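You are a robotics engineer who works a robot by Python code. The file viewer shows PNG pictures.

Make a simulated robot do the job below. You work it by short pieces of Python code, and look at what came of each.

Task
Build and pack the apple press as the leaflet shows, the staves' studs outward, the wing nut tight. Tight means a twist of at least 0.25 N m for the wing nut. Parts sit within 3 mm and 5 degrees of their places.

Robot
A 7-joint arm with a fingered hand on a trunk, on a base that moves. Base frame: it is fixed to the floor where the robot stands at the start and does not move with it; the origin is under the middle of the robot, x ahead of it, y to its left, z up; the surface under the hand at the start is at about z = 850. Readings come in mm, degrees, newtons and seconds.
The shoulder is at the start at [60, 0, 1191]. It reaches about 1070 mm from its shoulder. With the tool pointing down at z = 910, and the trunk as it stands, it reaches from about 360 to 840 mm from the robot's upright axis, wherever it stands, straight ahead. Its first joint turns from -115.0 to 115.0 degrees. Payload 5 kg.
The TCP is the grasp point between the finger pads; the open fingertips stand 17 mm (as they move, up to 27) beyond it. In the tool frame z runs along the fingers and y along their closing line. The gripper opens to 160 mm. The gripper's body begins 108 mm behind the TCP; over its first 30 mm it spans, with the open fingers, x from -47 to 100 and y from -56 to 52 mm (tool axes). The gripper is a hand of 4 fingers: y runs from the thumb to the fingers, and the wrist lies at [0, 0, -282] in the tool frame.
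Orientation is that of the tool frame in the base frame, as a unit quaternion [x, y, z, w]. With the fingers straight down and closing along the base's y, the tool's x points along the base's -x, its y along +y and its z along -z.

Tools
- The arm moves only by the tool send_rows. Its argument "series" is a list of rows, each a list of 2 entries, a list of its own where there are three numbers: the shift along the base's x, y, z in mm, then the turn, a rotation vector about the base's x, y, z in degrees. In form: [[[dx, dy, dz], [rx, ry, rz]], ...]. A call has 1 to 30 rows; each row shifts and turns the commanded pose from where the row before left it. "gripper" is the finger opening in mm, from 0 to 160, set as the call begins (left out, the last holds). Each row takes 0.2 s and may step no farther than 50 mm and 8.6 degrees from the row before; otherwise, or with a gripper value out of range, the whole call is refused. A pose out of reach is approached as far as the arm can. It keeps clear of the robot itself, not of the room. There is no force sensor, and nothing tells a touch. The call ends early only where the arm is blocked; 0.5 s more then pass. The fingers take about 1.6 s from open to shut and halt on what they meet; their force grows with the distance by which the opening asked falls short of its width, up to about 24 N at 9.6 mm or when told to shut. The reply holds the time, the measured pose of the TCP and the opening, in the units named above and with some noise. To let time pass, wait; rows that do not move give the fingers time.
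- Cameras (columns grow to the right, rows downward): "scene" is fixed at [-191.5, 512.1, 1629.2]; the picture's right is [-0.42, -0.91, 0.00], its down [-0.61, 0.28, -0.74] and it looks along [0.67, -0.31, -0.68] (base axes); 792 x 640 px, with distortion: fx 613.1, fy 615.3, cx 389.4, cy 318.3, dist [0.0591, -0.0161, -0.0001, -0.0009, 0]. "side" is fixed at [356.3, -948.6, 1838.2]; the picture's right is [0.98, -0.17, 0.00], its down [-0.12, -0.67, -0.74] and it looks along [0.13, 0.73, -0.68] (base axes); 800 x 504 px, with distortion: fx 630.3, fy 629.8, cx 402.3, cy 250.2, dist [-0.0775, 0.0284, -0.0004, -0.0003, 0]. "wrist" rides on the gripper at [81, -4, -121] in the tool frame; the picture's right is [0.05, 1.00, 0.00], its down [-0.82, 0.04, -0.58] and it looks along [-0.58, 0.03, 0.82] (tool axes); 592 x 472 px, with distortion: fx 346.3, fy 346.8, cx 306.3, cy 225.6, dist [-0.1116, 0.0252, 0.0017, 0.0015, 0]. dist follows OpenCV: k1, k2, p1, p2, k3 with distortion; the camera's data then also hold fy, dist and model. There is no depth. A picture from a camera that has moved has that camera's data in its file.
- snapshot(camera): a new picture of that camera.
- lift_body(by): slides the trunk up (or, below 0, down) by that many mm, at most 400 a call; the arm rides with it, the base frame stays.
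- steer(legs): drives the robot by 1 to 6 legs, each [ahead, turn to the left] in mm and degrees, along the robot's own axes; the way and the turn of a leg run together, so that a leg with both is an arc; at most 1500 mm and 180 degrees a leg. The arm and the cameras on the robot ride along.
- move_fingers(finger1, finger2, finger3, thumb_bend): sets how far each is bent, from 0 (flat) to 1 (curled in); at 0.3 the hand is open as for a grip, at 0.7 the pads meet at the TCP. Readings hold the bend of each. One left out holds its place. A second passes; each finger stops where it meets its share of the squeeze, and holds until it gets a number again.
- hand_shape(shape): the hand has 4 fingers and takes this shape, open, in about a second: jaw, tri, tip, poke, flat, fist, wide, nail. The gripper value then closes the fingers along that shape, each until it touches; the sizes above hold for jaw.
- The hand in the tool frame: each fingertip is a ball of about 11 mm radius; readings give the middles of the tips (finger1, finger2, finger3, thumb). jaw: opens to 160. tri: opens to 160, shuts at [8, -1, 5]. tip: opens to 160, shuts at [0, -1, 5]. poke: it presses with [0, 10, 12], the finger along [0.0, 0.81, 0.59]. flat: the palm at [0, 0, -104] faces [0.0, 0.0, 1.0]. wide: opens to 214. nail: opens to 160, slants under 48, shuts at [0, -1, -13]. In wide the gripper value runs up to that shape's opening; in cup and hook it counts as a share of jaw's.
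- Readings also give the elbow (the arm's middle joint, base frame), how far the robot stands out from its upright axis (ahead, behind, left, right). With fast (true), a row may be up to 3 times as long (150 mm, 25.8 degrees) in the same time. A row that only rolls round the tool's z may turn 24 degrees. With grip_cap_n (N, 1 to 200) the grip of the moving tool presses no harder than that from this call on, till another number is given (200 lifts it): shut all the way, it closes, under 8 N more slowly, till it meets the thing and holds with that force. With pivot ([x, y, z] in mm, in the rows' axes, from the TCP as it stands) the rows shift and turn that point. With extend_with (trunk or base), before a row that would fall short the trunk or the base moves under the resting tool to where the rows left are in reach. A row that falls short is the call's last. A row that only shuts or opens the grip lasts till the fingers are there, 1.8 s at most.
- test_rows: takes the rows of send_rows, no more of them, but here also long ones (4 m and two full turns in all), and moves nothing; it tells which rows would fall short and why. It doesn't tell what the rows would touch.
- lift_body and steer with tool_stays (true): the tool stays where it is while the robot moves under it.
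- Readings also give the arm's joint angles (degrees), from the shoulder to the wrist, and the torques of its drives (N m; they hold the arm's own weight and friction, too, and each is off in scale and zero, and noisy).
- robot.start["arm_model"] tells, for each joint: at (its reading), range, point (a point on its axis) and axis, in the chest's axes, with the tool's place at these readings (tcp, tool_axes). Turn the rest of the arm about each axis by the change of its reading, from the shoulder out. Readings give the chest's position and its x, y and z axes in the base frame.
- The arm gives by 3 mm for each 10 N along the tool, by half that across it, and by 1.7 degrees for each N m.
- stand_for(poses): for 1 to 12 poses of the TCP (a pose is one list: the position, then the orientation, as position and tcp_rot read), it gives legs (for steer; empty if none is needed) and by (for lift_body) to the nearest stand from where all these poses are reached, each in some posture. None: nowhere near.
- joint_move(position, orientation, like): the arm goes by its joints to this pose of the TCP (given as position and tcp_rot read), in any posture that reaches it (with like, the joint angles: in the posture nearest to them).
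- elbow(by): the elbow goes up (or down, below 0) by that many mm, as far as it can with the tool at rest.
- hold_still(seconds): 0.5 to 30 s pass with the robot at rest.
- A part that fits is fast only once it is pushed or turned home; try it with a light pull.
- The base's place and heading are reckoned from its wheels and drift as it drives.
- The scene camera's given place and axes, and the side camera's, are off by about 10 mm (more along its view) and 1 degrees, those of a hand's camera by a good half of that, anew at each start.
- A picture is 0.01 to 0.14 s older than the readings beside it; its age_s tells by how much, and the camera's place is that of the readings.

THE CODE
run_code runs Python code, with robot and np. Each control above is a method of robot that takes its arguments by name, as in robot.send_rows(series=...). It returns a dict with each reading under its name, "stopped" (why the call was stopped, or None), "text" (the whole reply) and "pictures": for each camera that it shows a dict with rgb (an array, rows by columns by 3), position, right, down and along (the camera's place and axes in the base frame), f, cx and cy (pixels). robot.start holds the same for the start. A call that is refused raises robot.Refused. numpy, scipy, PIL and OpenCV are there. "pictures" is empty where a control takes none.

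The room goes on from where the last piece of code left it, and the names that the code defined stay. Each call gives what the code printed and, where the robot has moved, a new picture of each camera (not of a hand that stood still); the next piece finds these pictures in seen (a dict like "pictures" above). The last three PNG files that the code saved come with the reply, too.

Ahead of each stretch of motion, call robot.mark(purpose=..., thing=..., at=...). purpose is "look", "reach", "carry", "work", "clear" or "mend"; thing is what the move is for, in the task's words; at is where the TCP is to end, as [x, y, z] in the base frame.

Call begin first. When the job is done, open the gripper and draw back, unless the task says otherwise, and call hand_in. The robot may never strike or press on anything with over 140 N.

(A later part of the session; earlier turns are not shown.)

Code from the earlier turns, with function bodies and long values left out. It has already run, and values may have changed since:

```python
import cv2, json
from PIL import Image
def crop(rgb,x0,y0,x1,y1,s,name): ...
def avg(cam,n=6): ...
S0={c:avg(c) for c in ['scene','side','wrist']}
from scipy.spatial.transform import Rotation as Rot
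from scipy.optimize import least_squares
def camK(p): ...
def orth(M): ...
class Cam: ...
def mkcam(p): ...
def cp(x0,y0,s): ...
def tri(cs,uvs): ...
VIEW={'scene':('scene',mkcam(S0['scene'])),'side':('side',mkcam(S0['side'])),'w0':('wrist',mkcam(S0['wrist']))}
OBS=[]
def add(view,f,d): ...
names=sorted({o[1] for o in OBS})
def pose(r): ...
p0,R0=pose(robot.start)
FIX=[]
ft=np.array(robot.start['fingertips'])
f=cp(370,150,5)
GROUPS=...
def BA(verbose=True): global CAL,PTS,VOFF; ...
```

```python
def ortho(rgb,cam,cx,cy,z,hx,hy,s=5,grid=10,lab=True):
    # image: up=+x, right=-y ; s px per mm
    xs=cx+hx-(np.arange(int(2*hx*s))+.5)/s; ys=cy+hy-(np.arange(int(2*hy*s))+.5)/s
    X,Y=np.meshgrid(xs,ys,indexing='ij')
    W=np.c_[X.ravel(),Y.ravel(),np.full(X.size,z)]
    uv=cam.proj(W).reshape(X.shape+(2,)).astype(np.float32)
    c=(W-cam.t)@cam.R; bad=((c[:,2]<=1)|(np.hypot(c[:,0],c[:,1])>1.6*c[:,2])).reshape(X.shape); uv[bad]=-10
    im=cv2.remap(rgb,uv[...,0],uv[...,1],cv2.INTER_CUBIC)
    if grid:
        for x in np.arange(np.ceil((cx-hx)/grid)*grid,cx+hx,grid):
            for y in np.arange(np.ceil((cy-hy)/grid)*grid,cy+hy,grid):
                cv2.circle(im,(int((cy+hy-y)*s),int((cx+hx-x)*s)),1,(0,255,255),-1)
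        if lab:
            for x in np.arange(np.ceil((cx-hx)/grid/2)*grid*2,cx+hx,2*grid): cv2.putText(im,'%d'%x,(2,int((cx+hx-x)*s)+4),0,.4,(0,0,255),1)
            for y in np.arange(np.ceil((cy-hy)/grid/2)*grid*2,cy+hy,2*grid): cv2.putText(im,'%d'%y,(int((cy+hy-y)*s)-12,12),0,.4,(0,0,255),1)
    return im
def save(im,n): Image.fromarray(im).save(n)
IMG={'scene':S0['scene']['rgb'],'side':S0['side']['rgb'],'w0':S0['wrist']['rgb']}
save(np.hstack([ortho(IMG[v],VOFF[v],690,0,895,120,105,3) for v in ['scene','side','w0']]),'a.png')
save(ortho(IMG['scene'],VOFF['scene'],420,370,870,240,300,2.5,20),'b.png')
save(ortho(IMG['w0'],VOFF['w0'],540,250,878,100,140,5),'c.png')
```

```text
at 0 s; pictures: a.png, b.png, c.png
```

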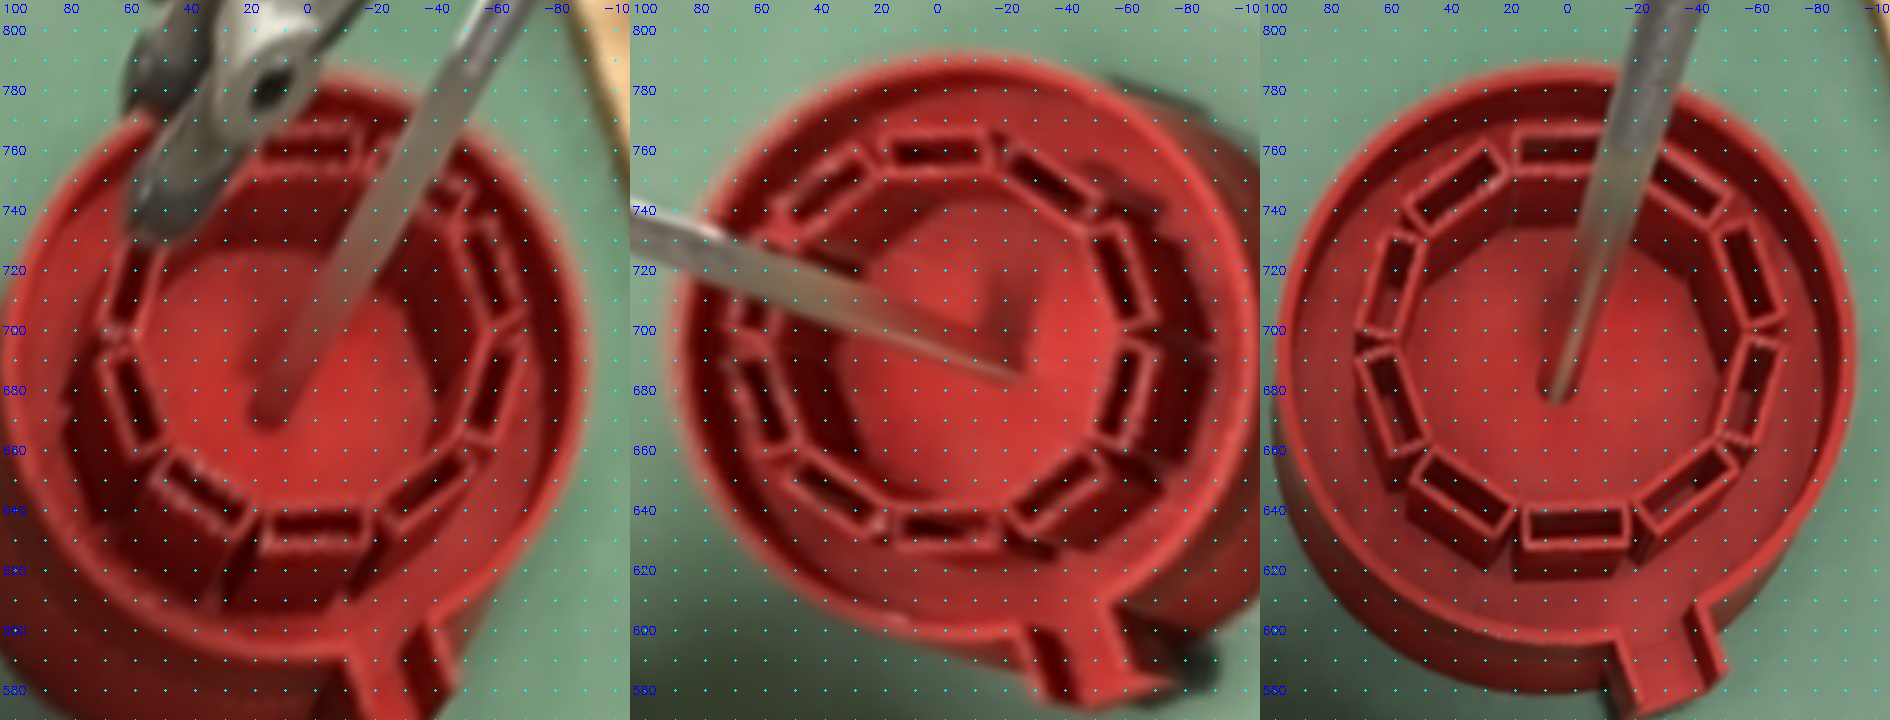

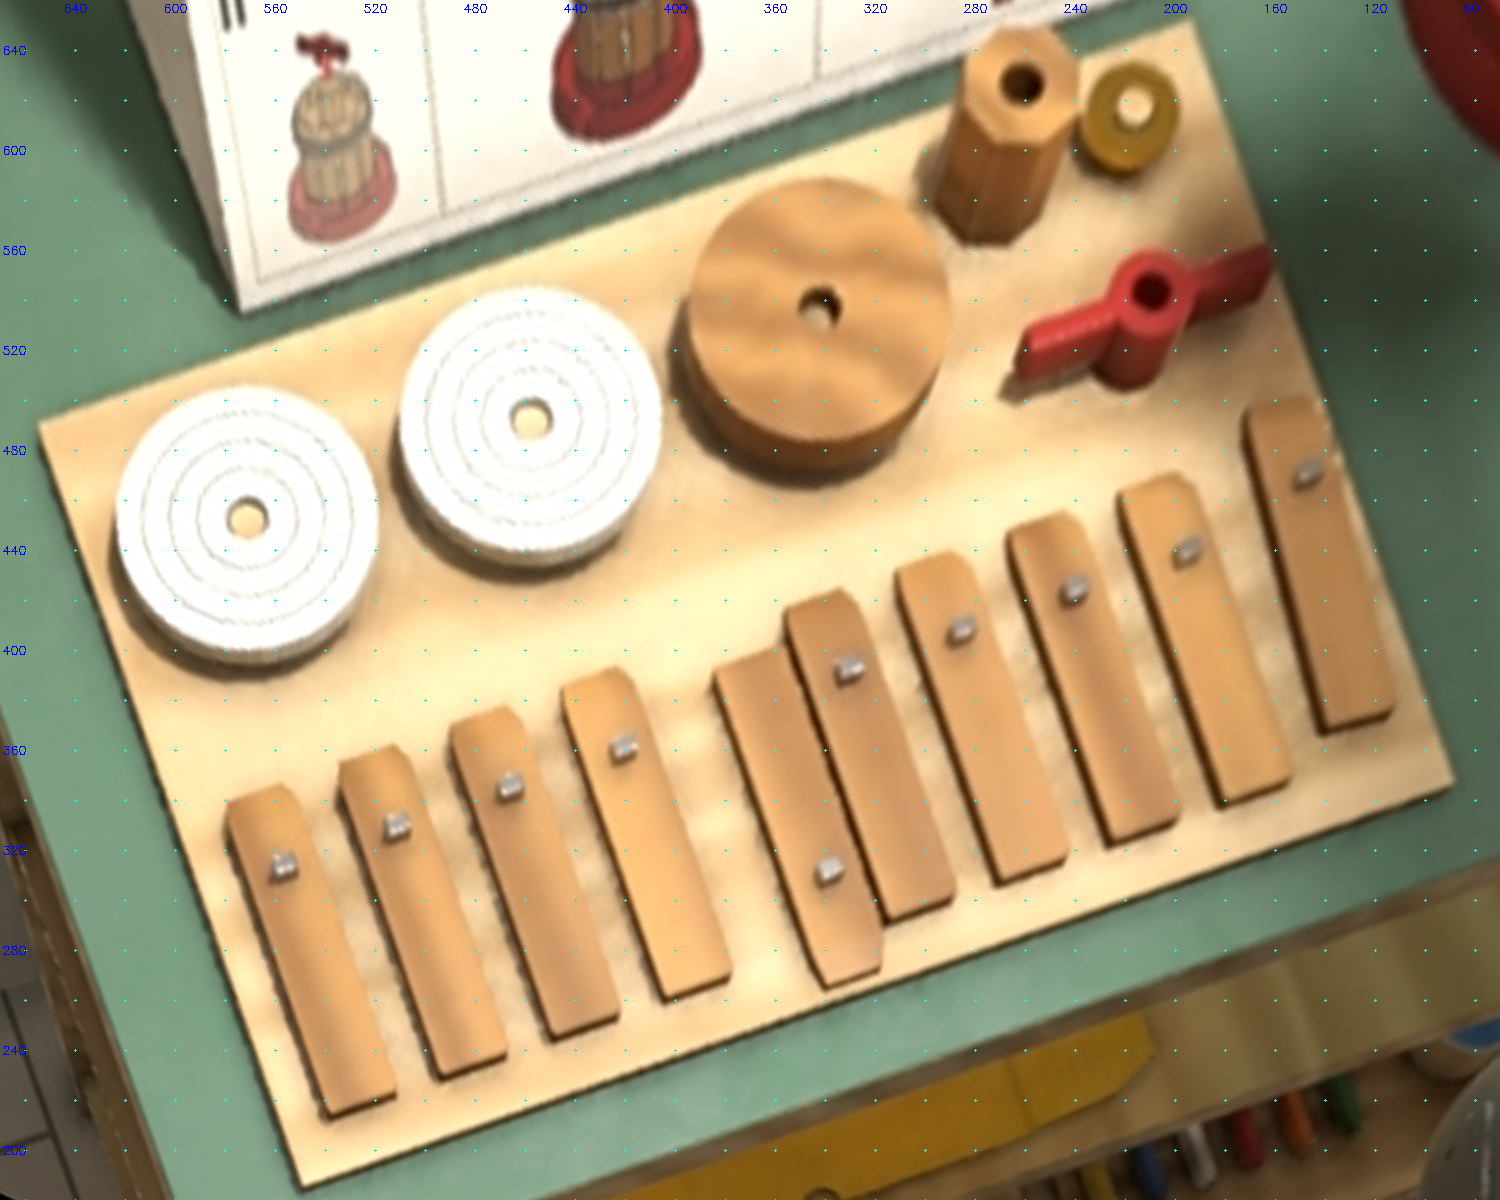

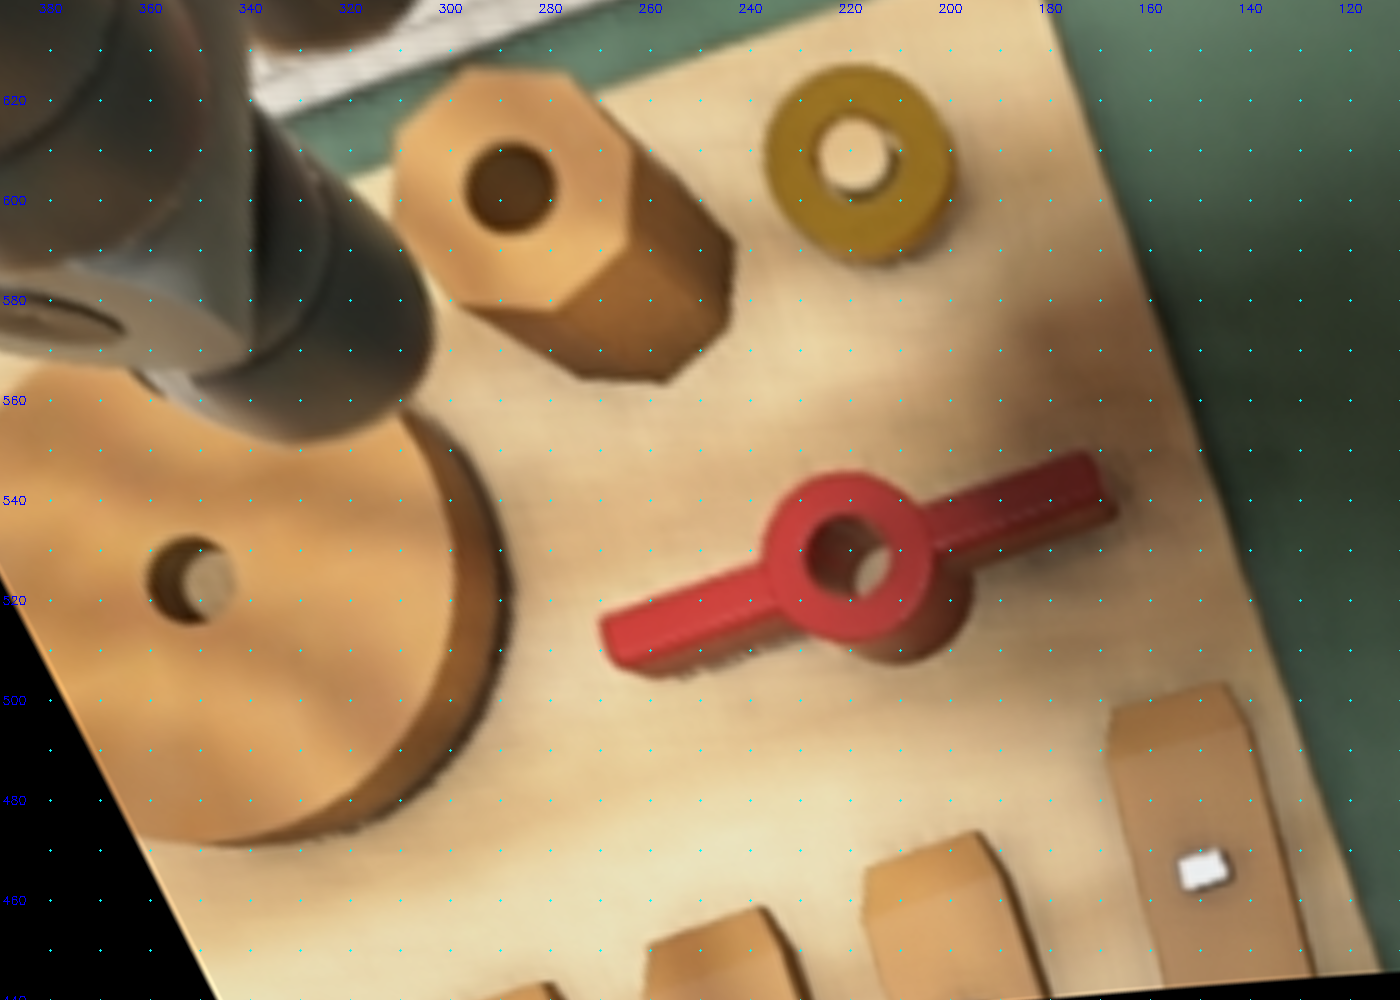

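```python
from scipy.spatial.transform import Slerp
print('leaflet top R',tri([VOFF['scene'],VOFF['side']],[cp(60,120,4)(946,55),cp(390,30,5)(637,410)]))
print('leaflet top L',tri([VOFF['scene'],VOFF['side']],[cp(60,120,4)(24,411),cp(390,30,5)(162,62)]))
def Rdown(psi):
    a=np.radians(psi); y=np.array([np.cos(a),np.sin(a),0]); z=np.array([0,0,-1.]); return np.c_[np.cross(y,z),y,z]
def rv(R): return np.degrees(Rot.from_matrix(R).as_rotvec())
def RV(v): return Rot.from_rotvec(np.radians(v)).as_matrix()
CMD=[p0.copy(),R0.copy()]; LAST=robot.start
def plan(wps,v=40,w=7.5,blend=40,start=None,ease=True,vend=None):
    """wps: list of (pos,R or None); smooth path through near the waypoints -> list of poses"""
    ps=[np.array((start or CMD)[0],float)];Rs=[(start or CMD)[1]]
    for p,R in wps: ps.append(np.array(p,float)); Rs.append(Rs[-1] if R is None else R)
    seg=[max(np.linalg.norm(ps[i+1]-ps[i]),np.linalg.norm(rv(Rs[i+1]@Rs[i].T))*v/w,1e-3) for i in range(len(ps)-1)]
    cs=np.r_[0,np.cumsum(seg)]; sl=Slerp(cs,Rot.from_matrix(np.array(Rs))); ps=np.array(ps)
    lin=lambda s:(np.array([np.interp(s,cs,ps[:,k]) for k in range(3)]),sl(np.clip(s,0,cs[-1])).as_matrix())
    def at(s):
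        for i in range(1,len(ps)-1):
            b=min(blend,seg[i-1]/2,seg[i]/2)
            if abs(s-cs[i])<b:
                t=(s-cs[i]+b)/(2*b); A=lin(cs[i]-b+t*b); B=lin(cs[i]+t*b)
                return A[0]*(1-t)+B[0]*t, RV(t*rv(B[1]@A[1].T))@A[1]
        return lin(s)
    L=cs[-1]; n=1
    while True:
        k=np.arange(n); wt=np.minimum(np.minimum((k+1)/2.5,(n-k)/3.),1) if ease else np.ones(n)
        if wt.sum()*v>=L: break
        n+=1
    ss=np.cumsum(wt)/wt.sum()*L
    return [at(s) for s in ss]
def rows_of(poses,start=None):
    p,R=start or CMD; rows=[]
    for q,Q in poses:
        rows.append([(q-p).round(3).tolist(),rv(Q@R.T).round(4).tolist()]); p,R=q,Q
    return rows
def show(r):
    p,R=pose(r); print('t',r['time'],'stop',r['stopped'],'p',p,'err',p-CMD[0],rv(R@CMD[1].T),'gap',r['finger_gap'],'\n  J',r['joint angles'],'T',r['joint torques'],'tips',r['fingertips'])
def run(poses,quiet=False,**kw):
    global LAST
    for i in range(0,len(poses),30):
        ch=poses[i:i+30]
        r=robot.send_rows(series=rows_of(ch),**kw); LAST=r
        CMD[0],CMD[1]=ch[-1][0].copy(),ch[-1][1].copy()
        if r['stopped']:
            print(r['text']); CMD[0],CMD[1]=pose(r); raise RuntimeError('stopped')
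    if not quiet: show(r)
    return r
def go(wps,v=40,w=7.5,blend=40,quiet=False,**kw): return run(plan(wps,v,w,blend),quiet=quiet,**kw)
def grip(g,n=1,**kw): return run([(CMD[0].copy(),CMD[1].copy())]*n,gripper=g,**kw)
def test(wps,start=None):
    print(robot.test_rows(series=rows_of([(np.array(p,float),R) for p,R in wps],start))['text'])
test([((450,330,1060),Rdown(45)),((484,458,960),Rdown(19.3)),((484,458,890),Rdown(19.3)),((484,458,1090),Rdown(19.3)),((697,2,1090),Rdown(19.3)),((697,2,944),Rdown(19.3))])
```

```text
leaflet top R [ 825.17  231.38 1116.03]
leaflet top L [ 687.04  624.13 1113.83]
every row is in reach
fingertips at the last pose, as now bent (base frame): [[772.0, 60.0, 938.0], [782.0, 31.0, 938.0], [792.0, 3.0, 938.0], [610.0, -29.0, 941.0]]
at 0 s; pictures: scene, wrist, side
```

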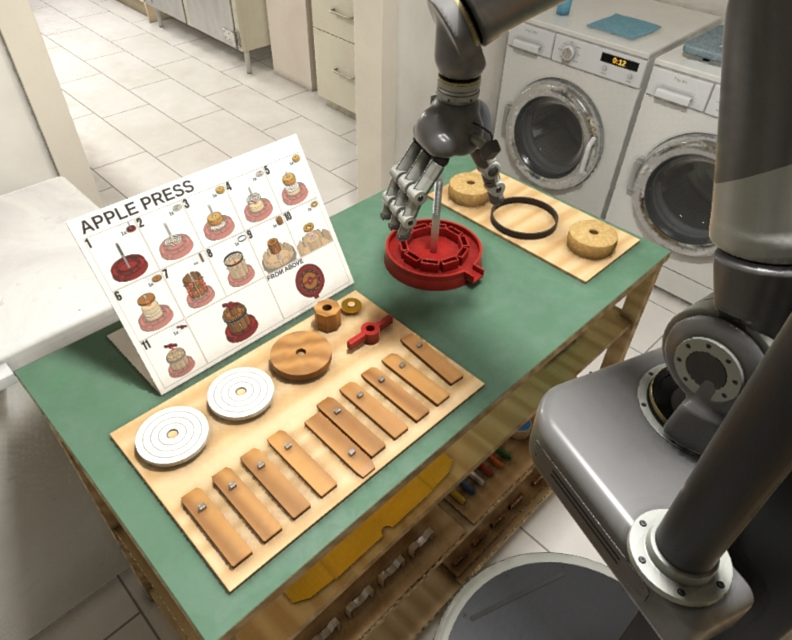

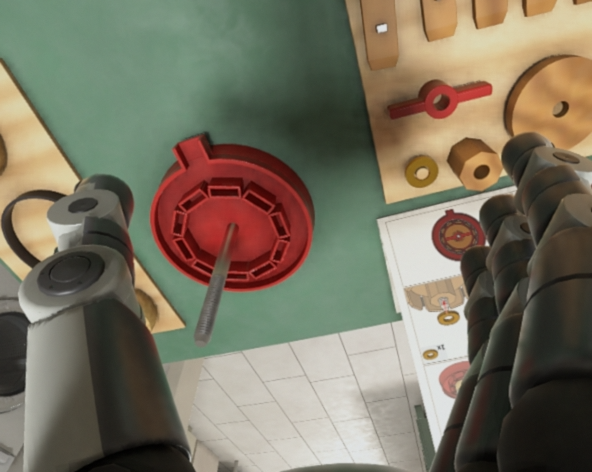

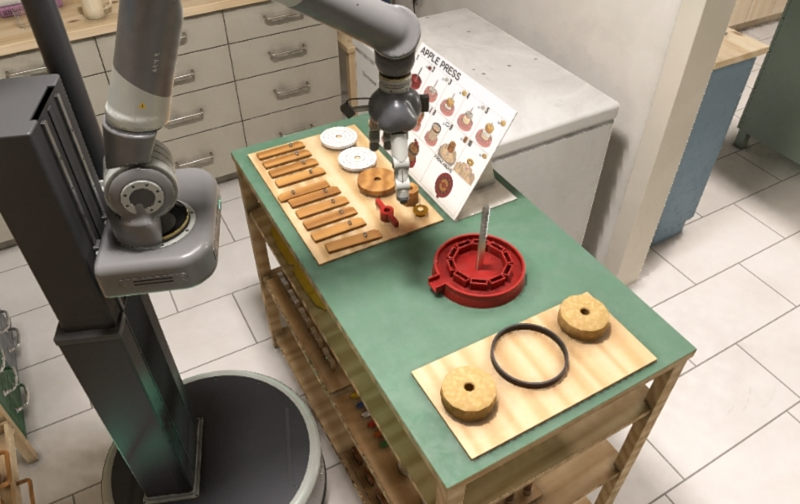

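```python
def avg(cam,n=5):
    ims=[];Ps=[];Rs=[];tp=[];tq=[];ft=[]
    for i in range(n):
        r=robot.snapshot(camera=cam); p=r['pictures'][cam]
        ims.append(p['rgb'].astype(np.float32)); Ps.append(p['position']); Rs.append(np.c_[p['right'],p['down'],p['along']])
        if 'position' in r: a,b=pose(r); tp.append(a); tq.append(b); ft.append(r['fingertips'])
    p=dict(p); p['rgb']=np.clip(np.mean(ims,0),0,255).astype(np.uint8); p['position']=np.mean(Ps,0)
    R=orth(np.mean(Rs,0)); p['right'],p['down'],p['along']=R.T
    if tp: p['tp']=np.mean(tp,0); p['tR']=orth(np.mean(tq,0)); p['ft']=np.mean(ft,0); p['sd']=np.std(tp,0)
    return p
SH={}
def shot(name,cam='wrist',n=5):
    p=avg(cam,n); SH[name]=p; IMG[name]=p['rgb']; return p
def cal(name,cam='wrist'): return mkcam(SH[name]).pert(CAL[cam])
robot.mark(purpose='reach',thing='first drain mat',at=[484,458,890])
go([((490,320,1055),Rdown(48))],gripper=140)
p=shot('w1'); print({k:v for k,v in p.items() if k!='rgb'})
crop(p['rgb'],0,0,592,472,2.5,'a.png')
```

```text
t 2.1 stop None p [ 490.4  320.4 1055.4] err [0.4 0.4 0.4] [-0.11  0.04  0.31] gap 137.7 
  J [-35.0, 23.8, 2.1, 101.0, -18.8, 64.8, -28.2] T [-0.15, -31.37, 0.27, -11.91, 0.1, -0.22, -0.1] tips [[30.3, 80.3, 5.9], [-0.6, 79.7, 6.4], [-30.3, 79.6, 6.6], [0.2, -82.0, 4.5]]
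{'position': array([ 428.3,  371. , 1177. ]), 'right': array([ 0.63,  0.78, -0.  ]), 'down': array([ 0.64, -0.51,  0.58]), 'along': array([ 0.45, -0.36, -0.82]), 'f': 346.3, 'cx': 306.3, 'cy': 225.6, 'fy': 346.8, 'dist': array([-0.11,  0.03,  0.  ,  0.  ,  0.  ]), 'model': 'radial', 'age_s': 0.05}
at 2 s; pictures: scene, wrist, side, a.png
```

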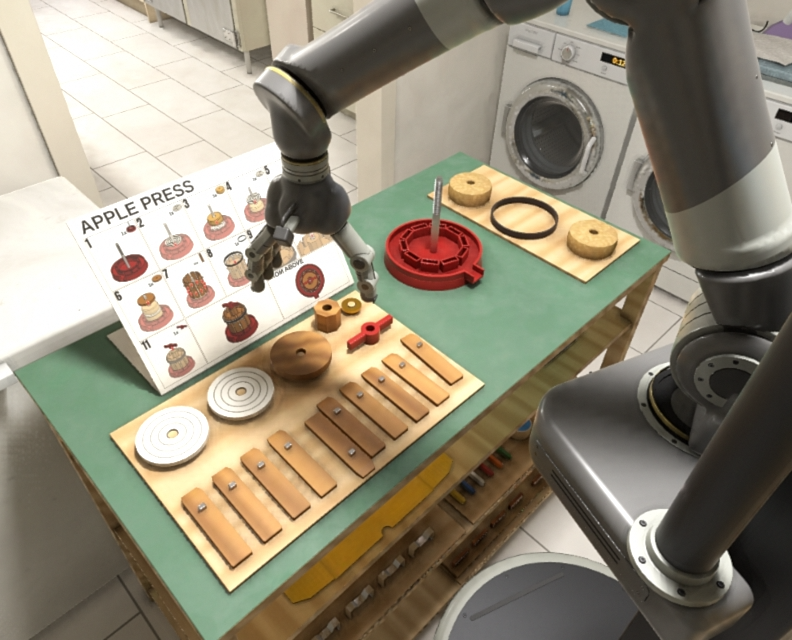

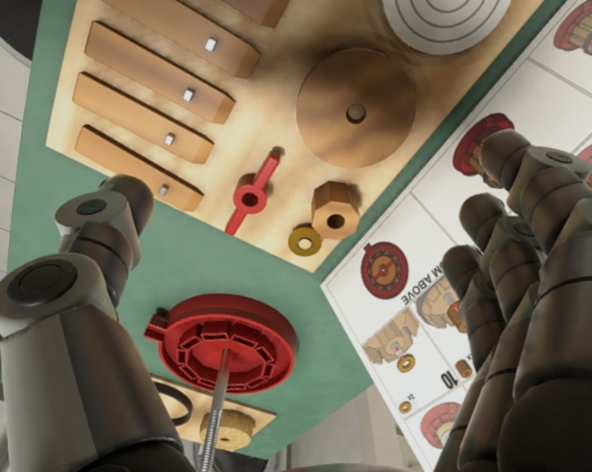

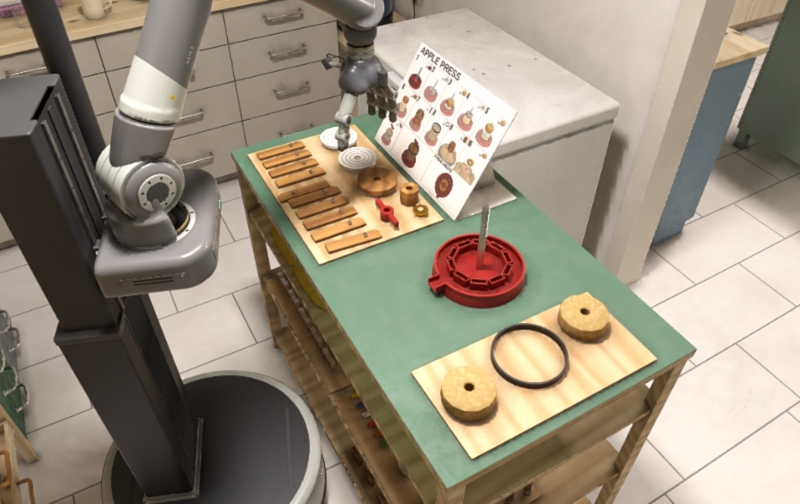

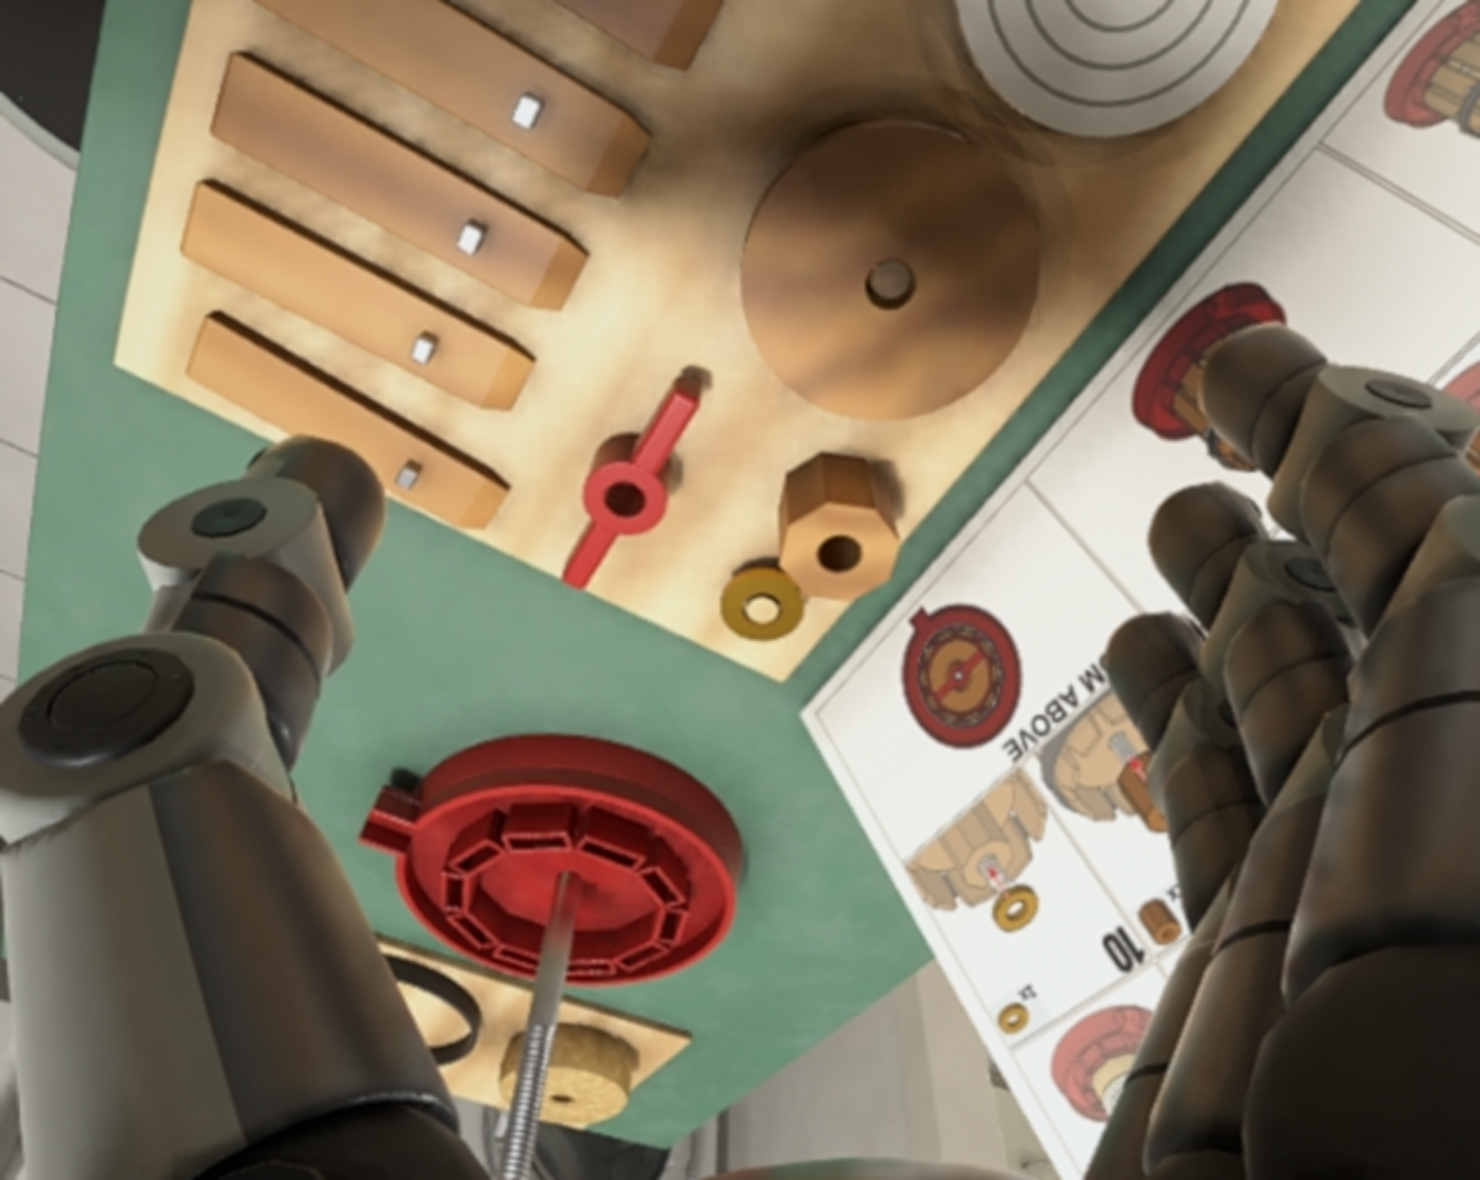

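```python
VIEW['w1']=('wrist',mkcam(SH['w1']))
add('w1',cp(0,0,2.5),dict(b1NR=(114,364),b1FR=(783,682),lfR=(800,711),plate=(890,284),nut=(624,497),block=(839,553),washer=(762,607),s7=(526,112),s8=(470,239),s9=(422,350),s10=(407,476),b2FL=(692,1036),cakeF=(561,1098)))
BA(False); print(CAL,PTS['mat2'],PTS['b1FR'])
m=PTS['mat2']
go([((m[0],m[1],955),Rdown(19.3))],gripper=130)
p=shot('w2'); crop(p['rgb'],0,0,592,472,2.5,'a.png')
```

```text
{'scene': array([ -8.8 ,  -2.93, -13.28,  -0.38,   0.43,  -0.79]), 'side': array([ 0.97,  3.65, -3.02, -0.06,  0.19, -0.38]), 'wrist': array([-1.82,  0.4 , -1.69,  0.05,  0.38,  0.2 ])} [487.29 461.8  874.63] [665.89 190.52 855.88]
t 4.0 stop None p [486.3 462.1 956.2] err [-0.99  0.3   1.2 ] [0.07 0.09 0.08] gap 127.7 
  J [-48.6, 43.2, -2.2, 84.3, -14.6, 61.5, 9.8] T [-0.29, -39.89, -0.73, -11.89, 0.03, -0.02, -0.04] tips [[30.2, 74.8, 5.7], [0.6, 75.4, 6.0], [-30.2, 74.9, 5.8], [0.0, -76.8, 3.9]]
at 4 s; pictures: scene, wrist, side, a.png
```

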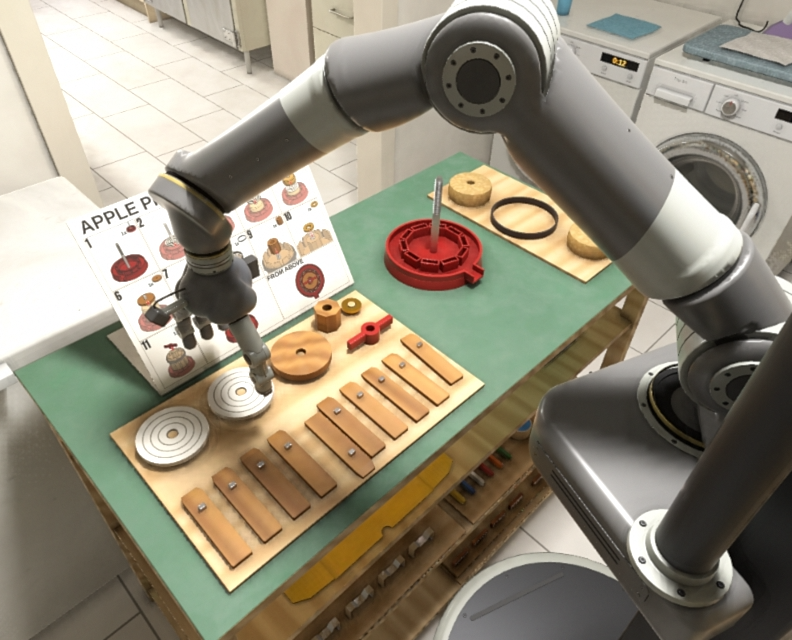

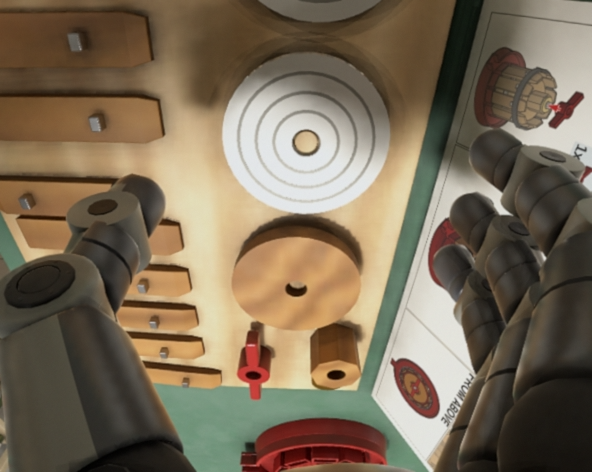

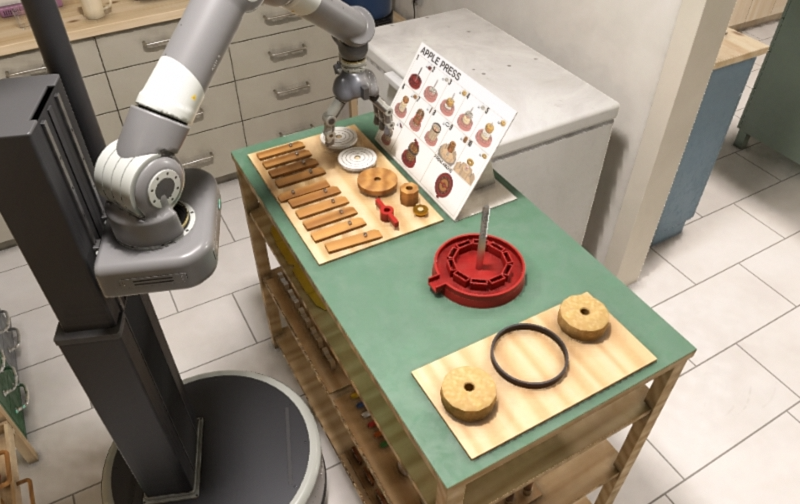

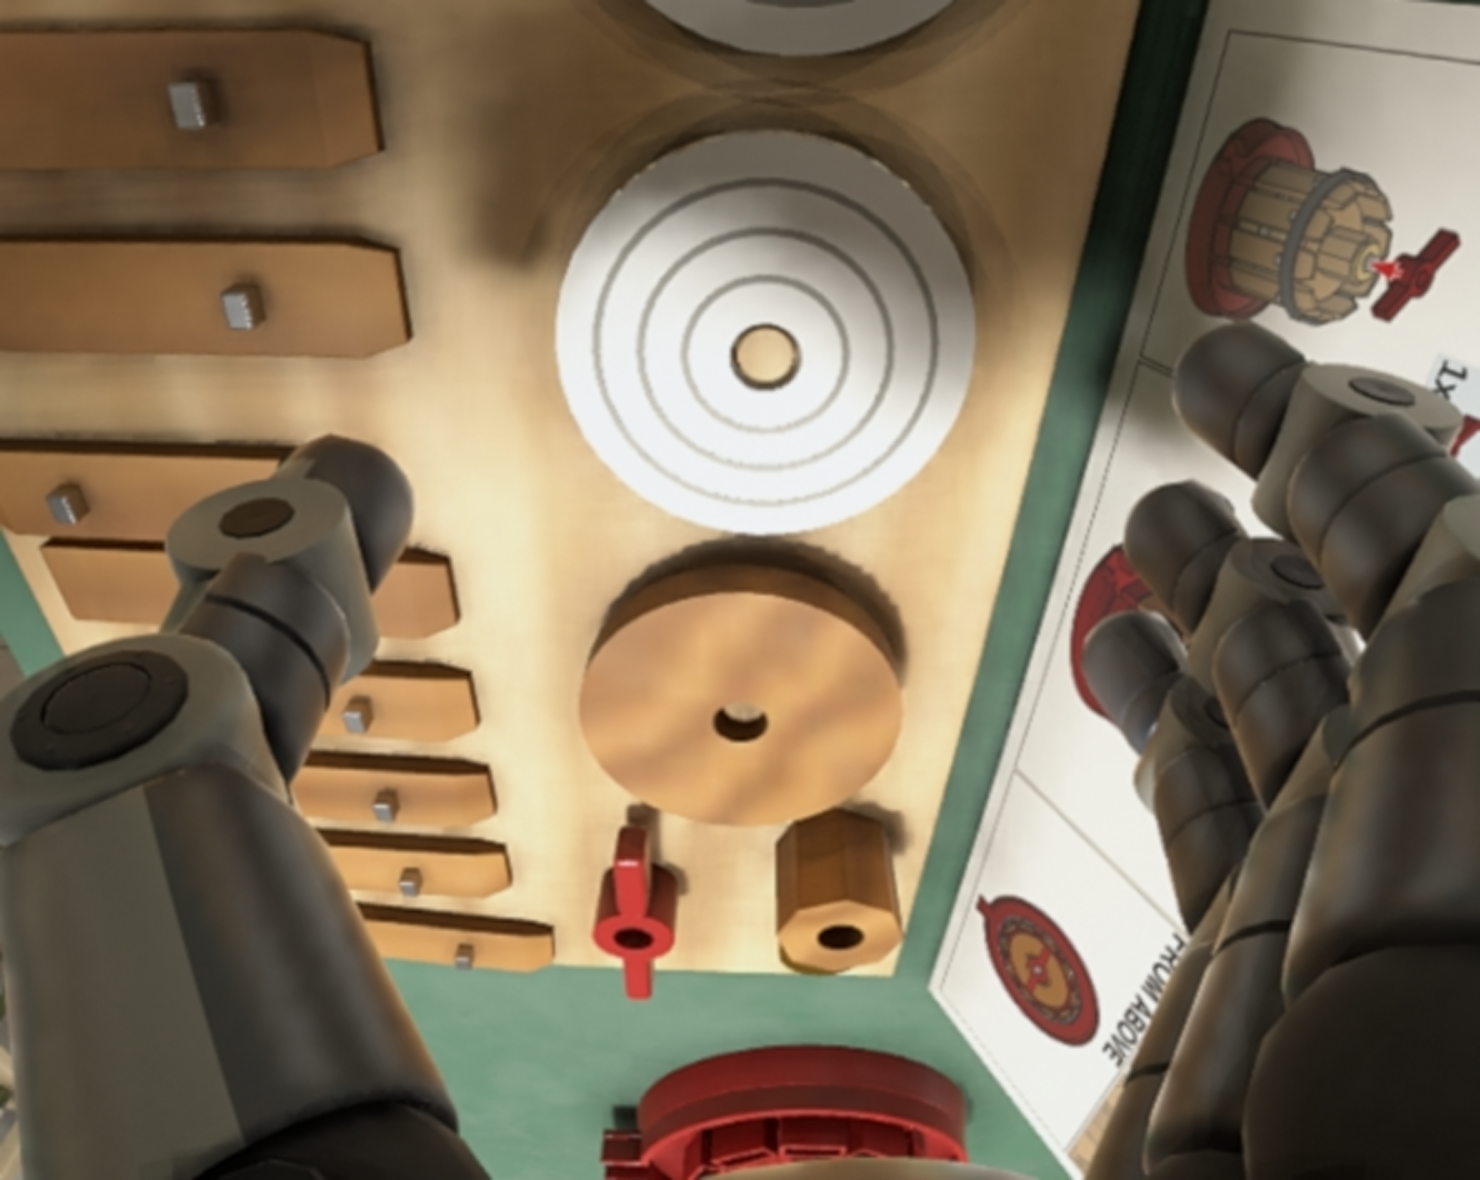

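```python
VIEW['w2']=('wrist',mkcam(SH['w2']))
add('w2',cp(0,0,2.5),dict(b1FR=(895,976),lfR=(929,990),plate=(740,721),nut=(632,937),block=(840,936),mat2=(765,357),s3=(186,103),s4=(236,310),s5=(61,506),s7=(355,720),s8=(383,809),s9=(408,885),s10=(463,959)))
BA()
def ball_outline(cam,X,r):
    d=X-cam.t; D=np.linalg.norm(d); d/=D; a=np.cross(d,[0.3,0.2,1]); a/=np.linalg.norm(a); b=np.cross(d,a)
    t=np.linspace(0,2*np.pi,40); return cam.proj(X-d*r*r/D+r*np.sqrt(1-(r/D)**2)*(np.outer(np.cos(t),a)+np.outer(np.sin(t),b)))
def overlay(rgb,polys,box,s,dots=False):
    x0,y0,x1,y1=box
    im=cv2.resize(rgb[y0:y1,x0:x1],None,fx=s,fy=s,interpolation=cv2.INTER_CUBIC)
    for uv in polys:
        q=((np.array(uv)-[x0,y0]+.5)*s-.5)
        if dots:
            for a in q: cv2.circle(im,(int(round(a[0])),int(round(a[1]))),1,(0,255,255),-1)
        else: cv2.polylines(im,[np.round(q*16).astype(np.int32)],False,(0,255,255),1,cv2.LINE_AA,4)
    return im
p,R=pose(LAST); c=cal('w2')
tips=np.array([[30,75,6],[0,75,6],[-30,75,6],[0,-77,4.]])
pol=[ball_outline(c,p+R@t,11) for t in tips]
save(np.hstack([overlay(IMG['w2'],pol,(90,110,200,310),6,True),overlay(IMG['w2'],pol,(420,110,560,310),6,True)]),'a.png')
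```

```text
cost 73.05132200123658 350
[[-10.51  -2.05 -13.63  -0.34   0.46  -0.8 ]
 [  1.94   2.48  -2.99  -0.07   0.17  -0.36]
 [  1.22   0.65  -1.06   0.09   0.11   0.11]]
sd [[3.33 2.15 3.83 0.11 0.15 0.13]
 [4.28 3.22 5.06 0.11 0.14 0.15]
 [1.29 1.13 1.8  0.09 0.14 0.16]]
b1FL [501.54 662.49 856.06] [1.7 1.8 1.6] []
b1FR [666.72 191.46 856.21] [0.9 0.8 1.6] [('w2', [-0.8, -0.9])]
b1NL [191.69 554.72 856.11] [2.  2.1 1.6] []
b1NR [354.81  83.01 856.13] [1.6 1.5 1.6] []
b2FL [920.34 -98.75 856.08] [1.7 1.5 1.6] [('w1', [-0.0, 1.0])]
b2FR [ 987.07 -297.6   856.1 ] [2.5 2.3 1.6] []
b2NL [ 505.32 -243.05  856.05] [2.  1.9 1.6] []
b2NR [ 574.33 -439.78  856.1 ] [2.5 2.4 1.6] []
block [595.34 274.67 899.06] [0.8 0.8 1.5] []
cakeF [ 870.68 -184.87  897.11] [1.8 1.8 1.6] []
cakeN [ 595.72 -322.14  897.06] [2.1 2.1 1.6] []
lfR [690.65 183.97 855.31] [0.9 0.8 1.6] [('w1', [0.1, 0.9])]
mat1 [448.19 575.73 874.78] [1.5 1.6 1.6] []
mat2 [487.82 462.68 874.76] [1.1 1.2 1.6] []
nut [529.8  218.29 883.25] [1.  0.9 1.5] []
plate [526.07 348.83 881.06] [0.9 1.  1.6] []
s1 [311.92 561.88 872.56] [1.7 1.8 1.5] []
s10 [468.87 150.4  872.58] [1.2 1.1 1.5] []
s2 [327.93 516.52 872.59] [1.7 1.7 1.5] []
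s3 [343.34 470.77 872.59] [1.5 1.6 1.5] []
s4 [359.08 424.97 872.65] [1.4 1.5 1.5] []
s5 [309.51 343.01 872.61] [1.6 1.5 1.5] []
s6 [390.38 334.39 872.62] [1.4 1.4 1.5] []
s7 [406.66 289.31 872.6 ] [1.3 1.2 1.5] []
s8 [422.24 244.03 872.56] [1.2 1.2 1.5] []
s9 [437.8  198.35 872.58] [1.2 1.2 1.5] []
spT [ 701.6     1.26 1043.25] [1.5 1.1 1.7] [('scene', [0.1, -1.3]), ('side', [-0.4, 2.1])]
spoutL [582.59 -26.25 880.3 ] [1.4 1.2 1.6] []
spoutR [593.77 -55.5  880.42] [1.4 1.2 1.6] [('scene', [-0.0, 1.1]), ('side', [0.9, -0.2])]
washer [613.48 220.77 872.62] [0.9 0.8 1.6] []
scene [1.06 0.26]; scene [1.88 0.54]; scene [1.98 0.59]; scene [-0.01 -0.61]; side [-1.51 -1.72];
at 4 s; pictures: a.png
```

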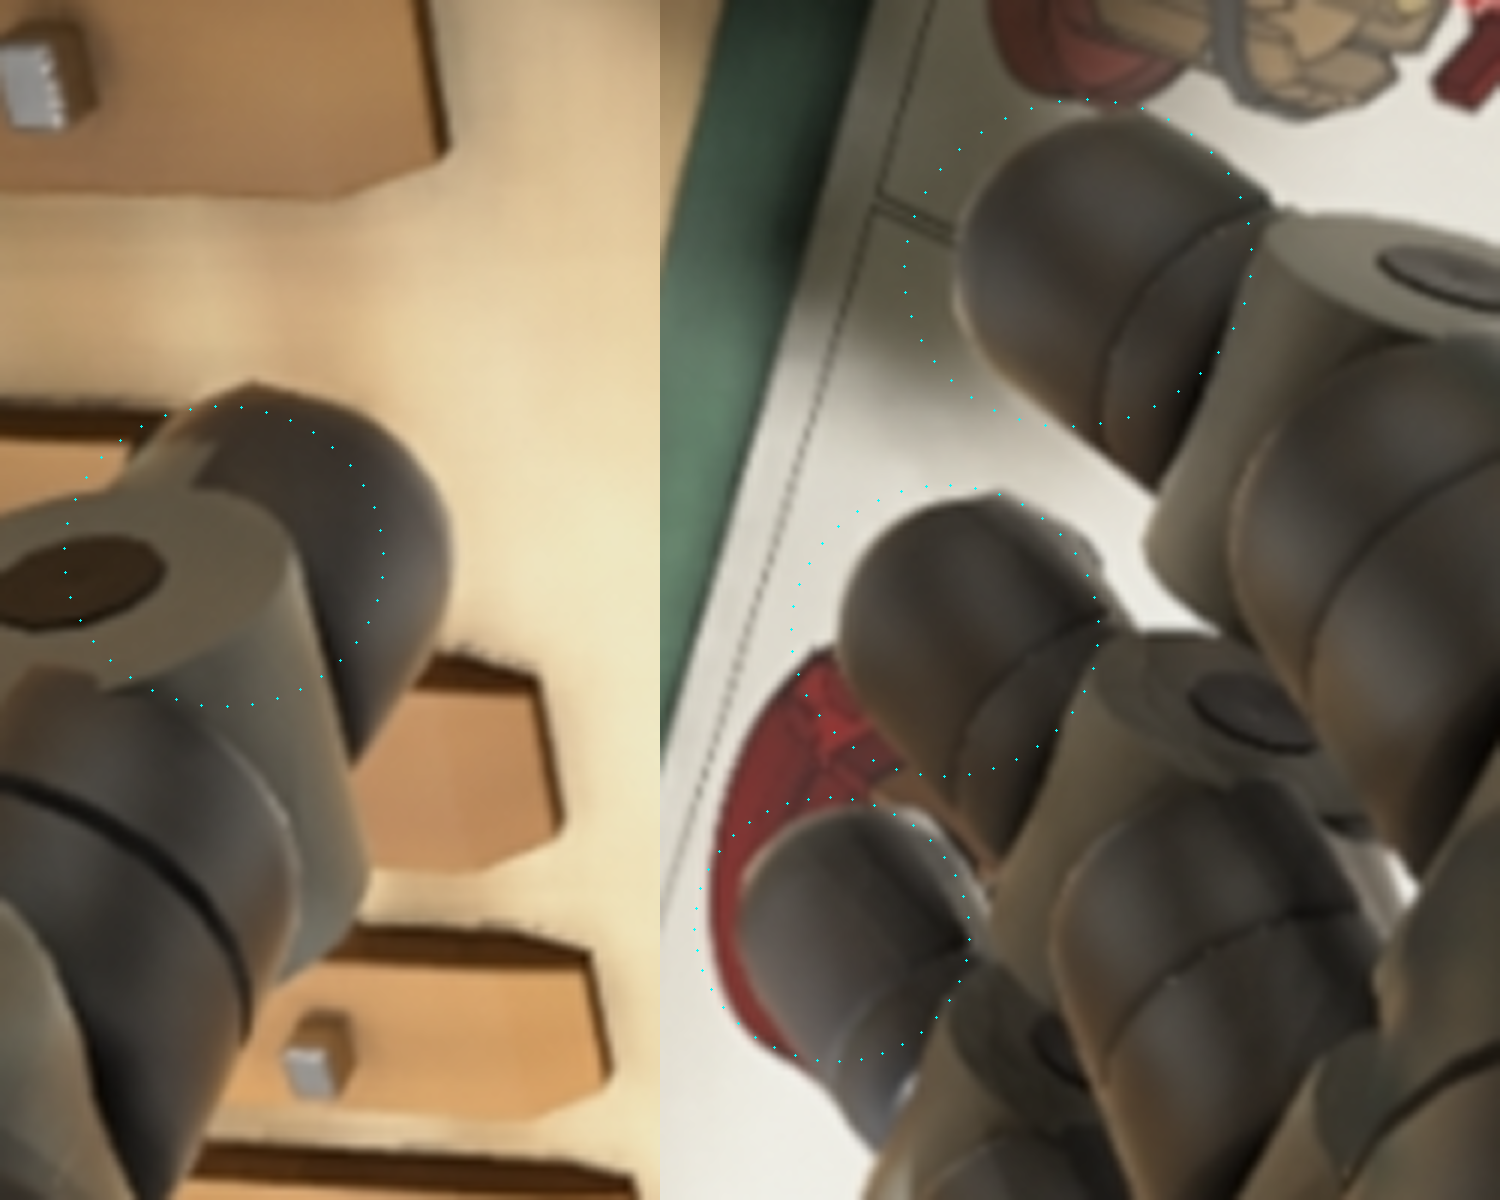

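```python
r=robot.snapshot(camera='wrist'); print([k for k in r.keys()]); print(r['text'])
print(R0.T@(S0['wrist']['position']-p0), R0.T@mkcam(S0['wrist']).R)
p,R=pose(LAST); print(R.T@(SH['w2']['position']-p), R.T@mkcam(SH['w2']).R, SH['w2']['position'], seen['wrist']['position'])
np.set_printoptions(precision=4); print(mkcam(SH['w2']).R); print(mkcam(seen['wrist']).R);print(R.T@mkcam(SH['w2']).R);print(R0.T@mkcam(S0['wrist']).R); np.set_printoptions(precision=2)
print(LAST['text'])
```

```text
['stopped', 'text', 'taken', 'pictures']
taken
[  81.1    -5.75 -122.61] [[ 0.05 -0.81 -0.58]
 [ 1.    0.04  0.03]
 [ 0.   -0.58  0.82]]
[  80.65   -3.75 -121.46] [[ 0.05 -0.81 -0.58]
 [ 1.    0.04  0.03]
 [ 0.   -0.58  0.82]] [ 456.2  536.8 1077.8] [ 456.2  536.8 1077.8]
[[ 0.9242  0.3131  0.2188]
 [ 0.382  -0.7546 -0.5336]
 [-0.002   0.5767 -0.8169]]
[[ 0.9242  0.3131  0.2188]
 [ 0.382  -0.7546 -0.5336]
 [-0.002   0.5767 -0.8169]]
[[ 0.0537 -0.8148 -0.5773]
 [ 0.9986  0.0444  0.0303]
 [ 0.0009 -0.5781  0.816 ]]
[[ 0.0499 -0.815  -0.5773]
 [ 0.9988  0.0423  0.0266]
 [ 0.0027 -0.5779  0.8161]]
time: 4.0
position: [486.3, 462.1, 956.2]
tcp_rot: [0.578, 0.816, 0.0, -0.001]
finger_gap: 127.7
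shape: jaw
bend: [0.38, 0.38, 0.38, 0.38]
fingertips: [[30.2, 74.8, 5.7], [0.6, 75.4, 6.0], [-30.2, 74.9, 5.8], [0.0, -76.8, 3.9]]
joint angles: [-48.6, 43.2, -2.2, 84.3, -14.6, 61.5, 9.8]
joint torques: [-0.29, -39.89, -0.73, -11.89, 0.03, -0.02, -0.04]
elbow: [255.9, 218.5, 1445.5]
joints allow a turn about the tool's z of: [240.0, -200.0]
trunk travel left (down, up): [-800.0, 190.0]
robot x, y, heading: [1.0, 4.6, 0.2]
stands out: [590.0, 302.0, 564.0, 345.0]
chest position: [0.4, 1.0, 1190.4]
chest axes: [[1.0, 0.0, -0.0002], [0.0, 1.0, -0.0002], [0.0002, 0.0002, 1.0]]
at 4 s; pictures: none, as the robot has not moved
```

```python
for i in range(4):
    r=robot.hold_still(seconds=0.5); p,R=pose(r); q=robot.snapshot(camera='wrist')['pictures']['wrist']
    print(r['time'],p,rv(R@CMD[1].T),q['position'],rv(mkcam(q).R@mkcam(SH['w2']).R.T),r['joint angles'],r['joint torques'], np.abs(q['rgb'].astype(float)-IMG['w2']).mean())
```

```text
4.5 [485.8 461.6 956. ] [-0.03  0.16  0.08] [ 455.8  536.4 1077.5] [-0.07  0.03 -0.04] [-48.6, 43.2, -2.2, 84.4, -14.6, 61.5, 9.8] [-0.15, -39.89, -0.9, -11.2, -0.07, -0.15, -0.06] 3.678080622995877
5.0 [485.9 461.6 956.1] [-0.03  0.16  0.08] [ 455.8  536.4 1077.6] [-0.06  0.03 -0.03] [-48.6, 43.2, -2.2, 84.4, -14.6, 61.5, 9.8] [-0.72, -39.66, -0.51, -11.93, 0.08, -0.15, -0.03] 8.899078103527255
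5.5 [485.9 461.6 956.1] [-0.03  0.16  0.08] [ 455.8  536.4 1077.6] [-0.06  0.03 -0.03] [-48.6, 43.2, -2.2, 84.4, -14.6, 61.5, 9.8] [-0.39, -38.93, -0.48, -12.13, 0.06, -0.15, -0.17] 4.41162772942434
6.0 [485.9 461.6 956. ] [-0.03  0.16  0.08] [ 455.8  536.4 1077.5] [-0.07  0.03 -0.02] [-48.6, 43.2, -2.2, 84.4, -14.6, 61.5, 9.8] [0.4, -39.45, -0.66, -11.72, 0.06, -0.08, -0.02] 6.3612013761643
at 6 s; pictures: scene, wrist, side
```

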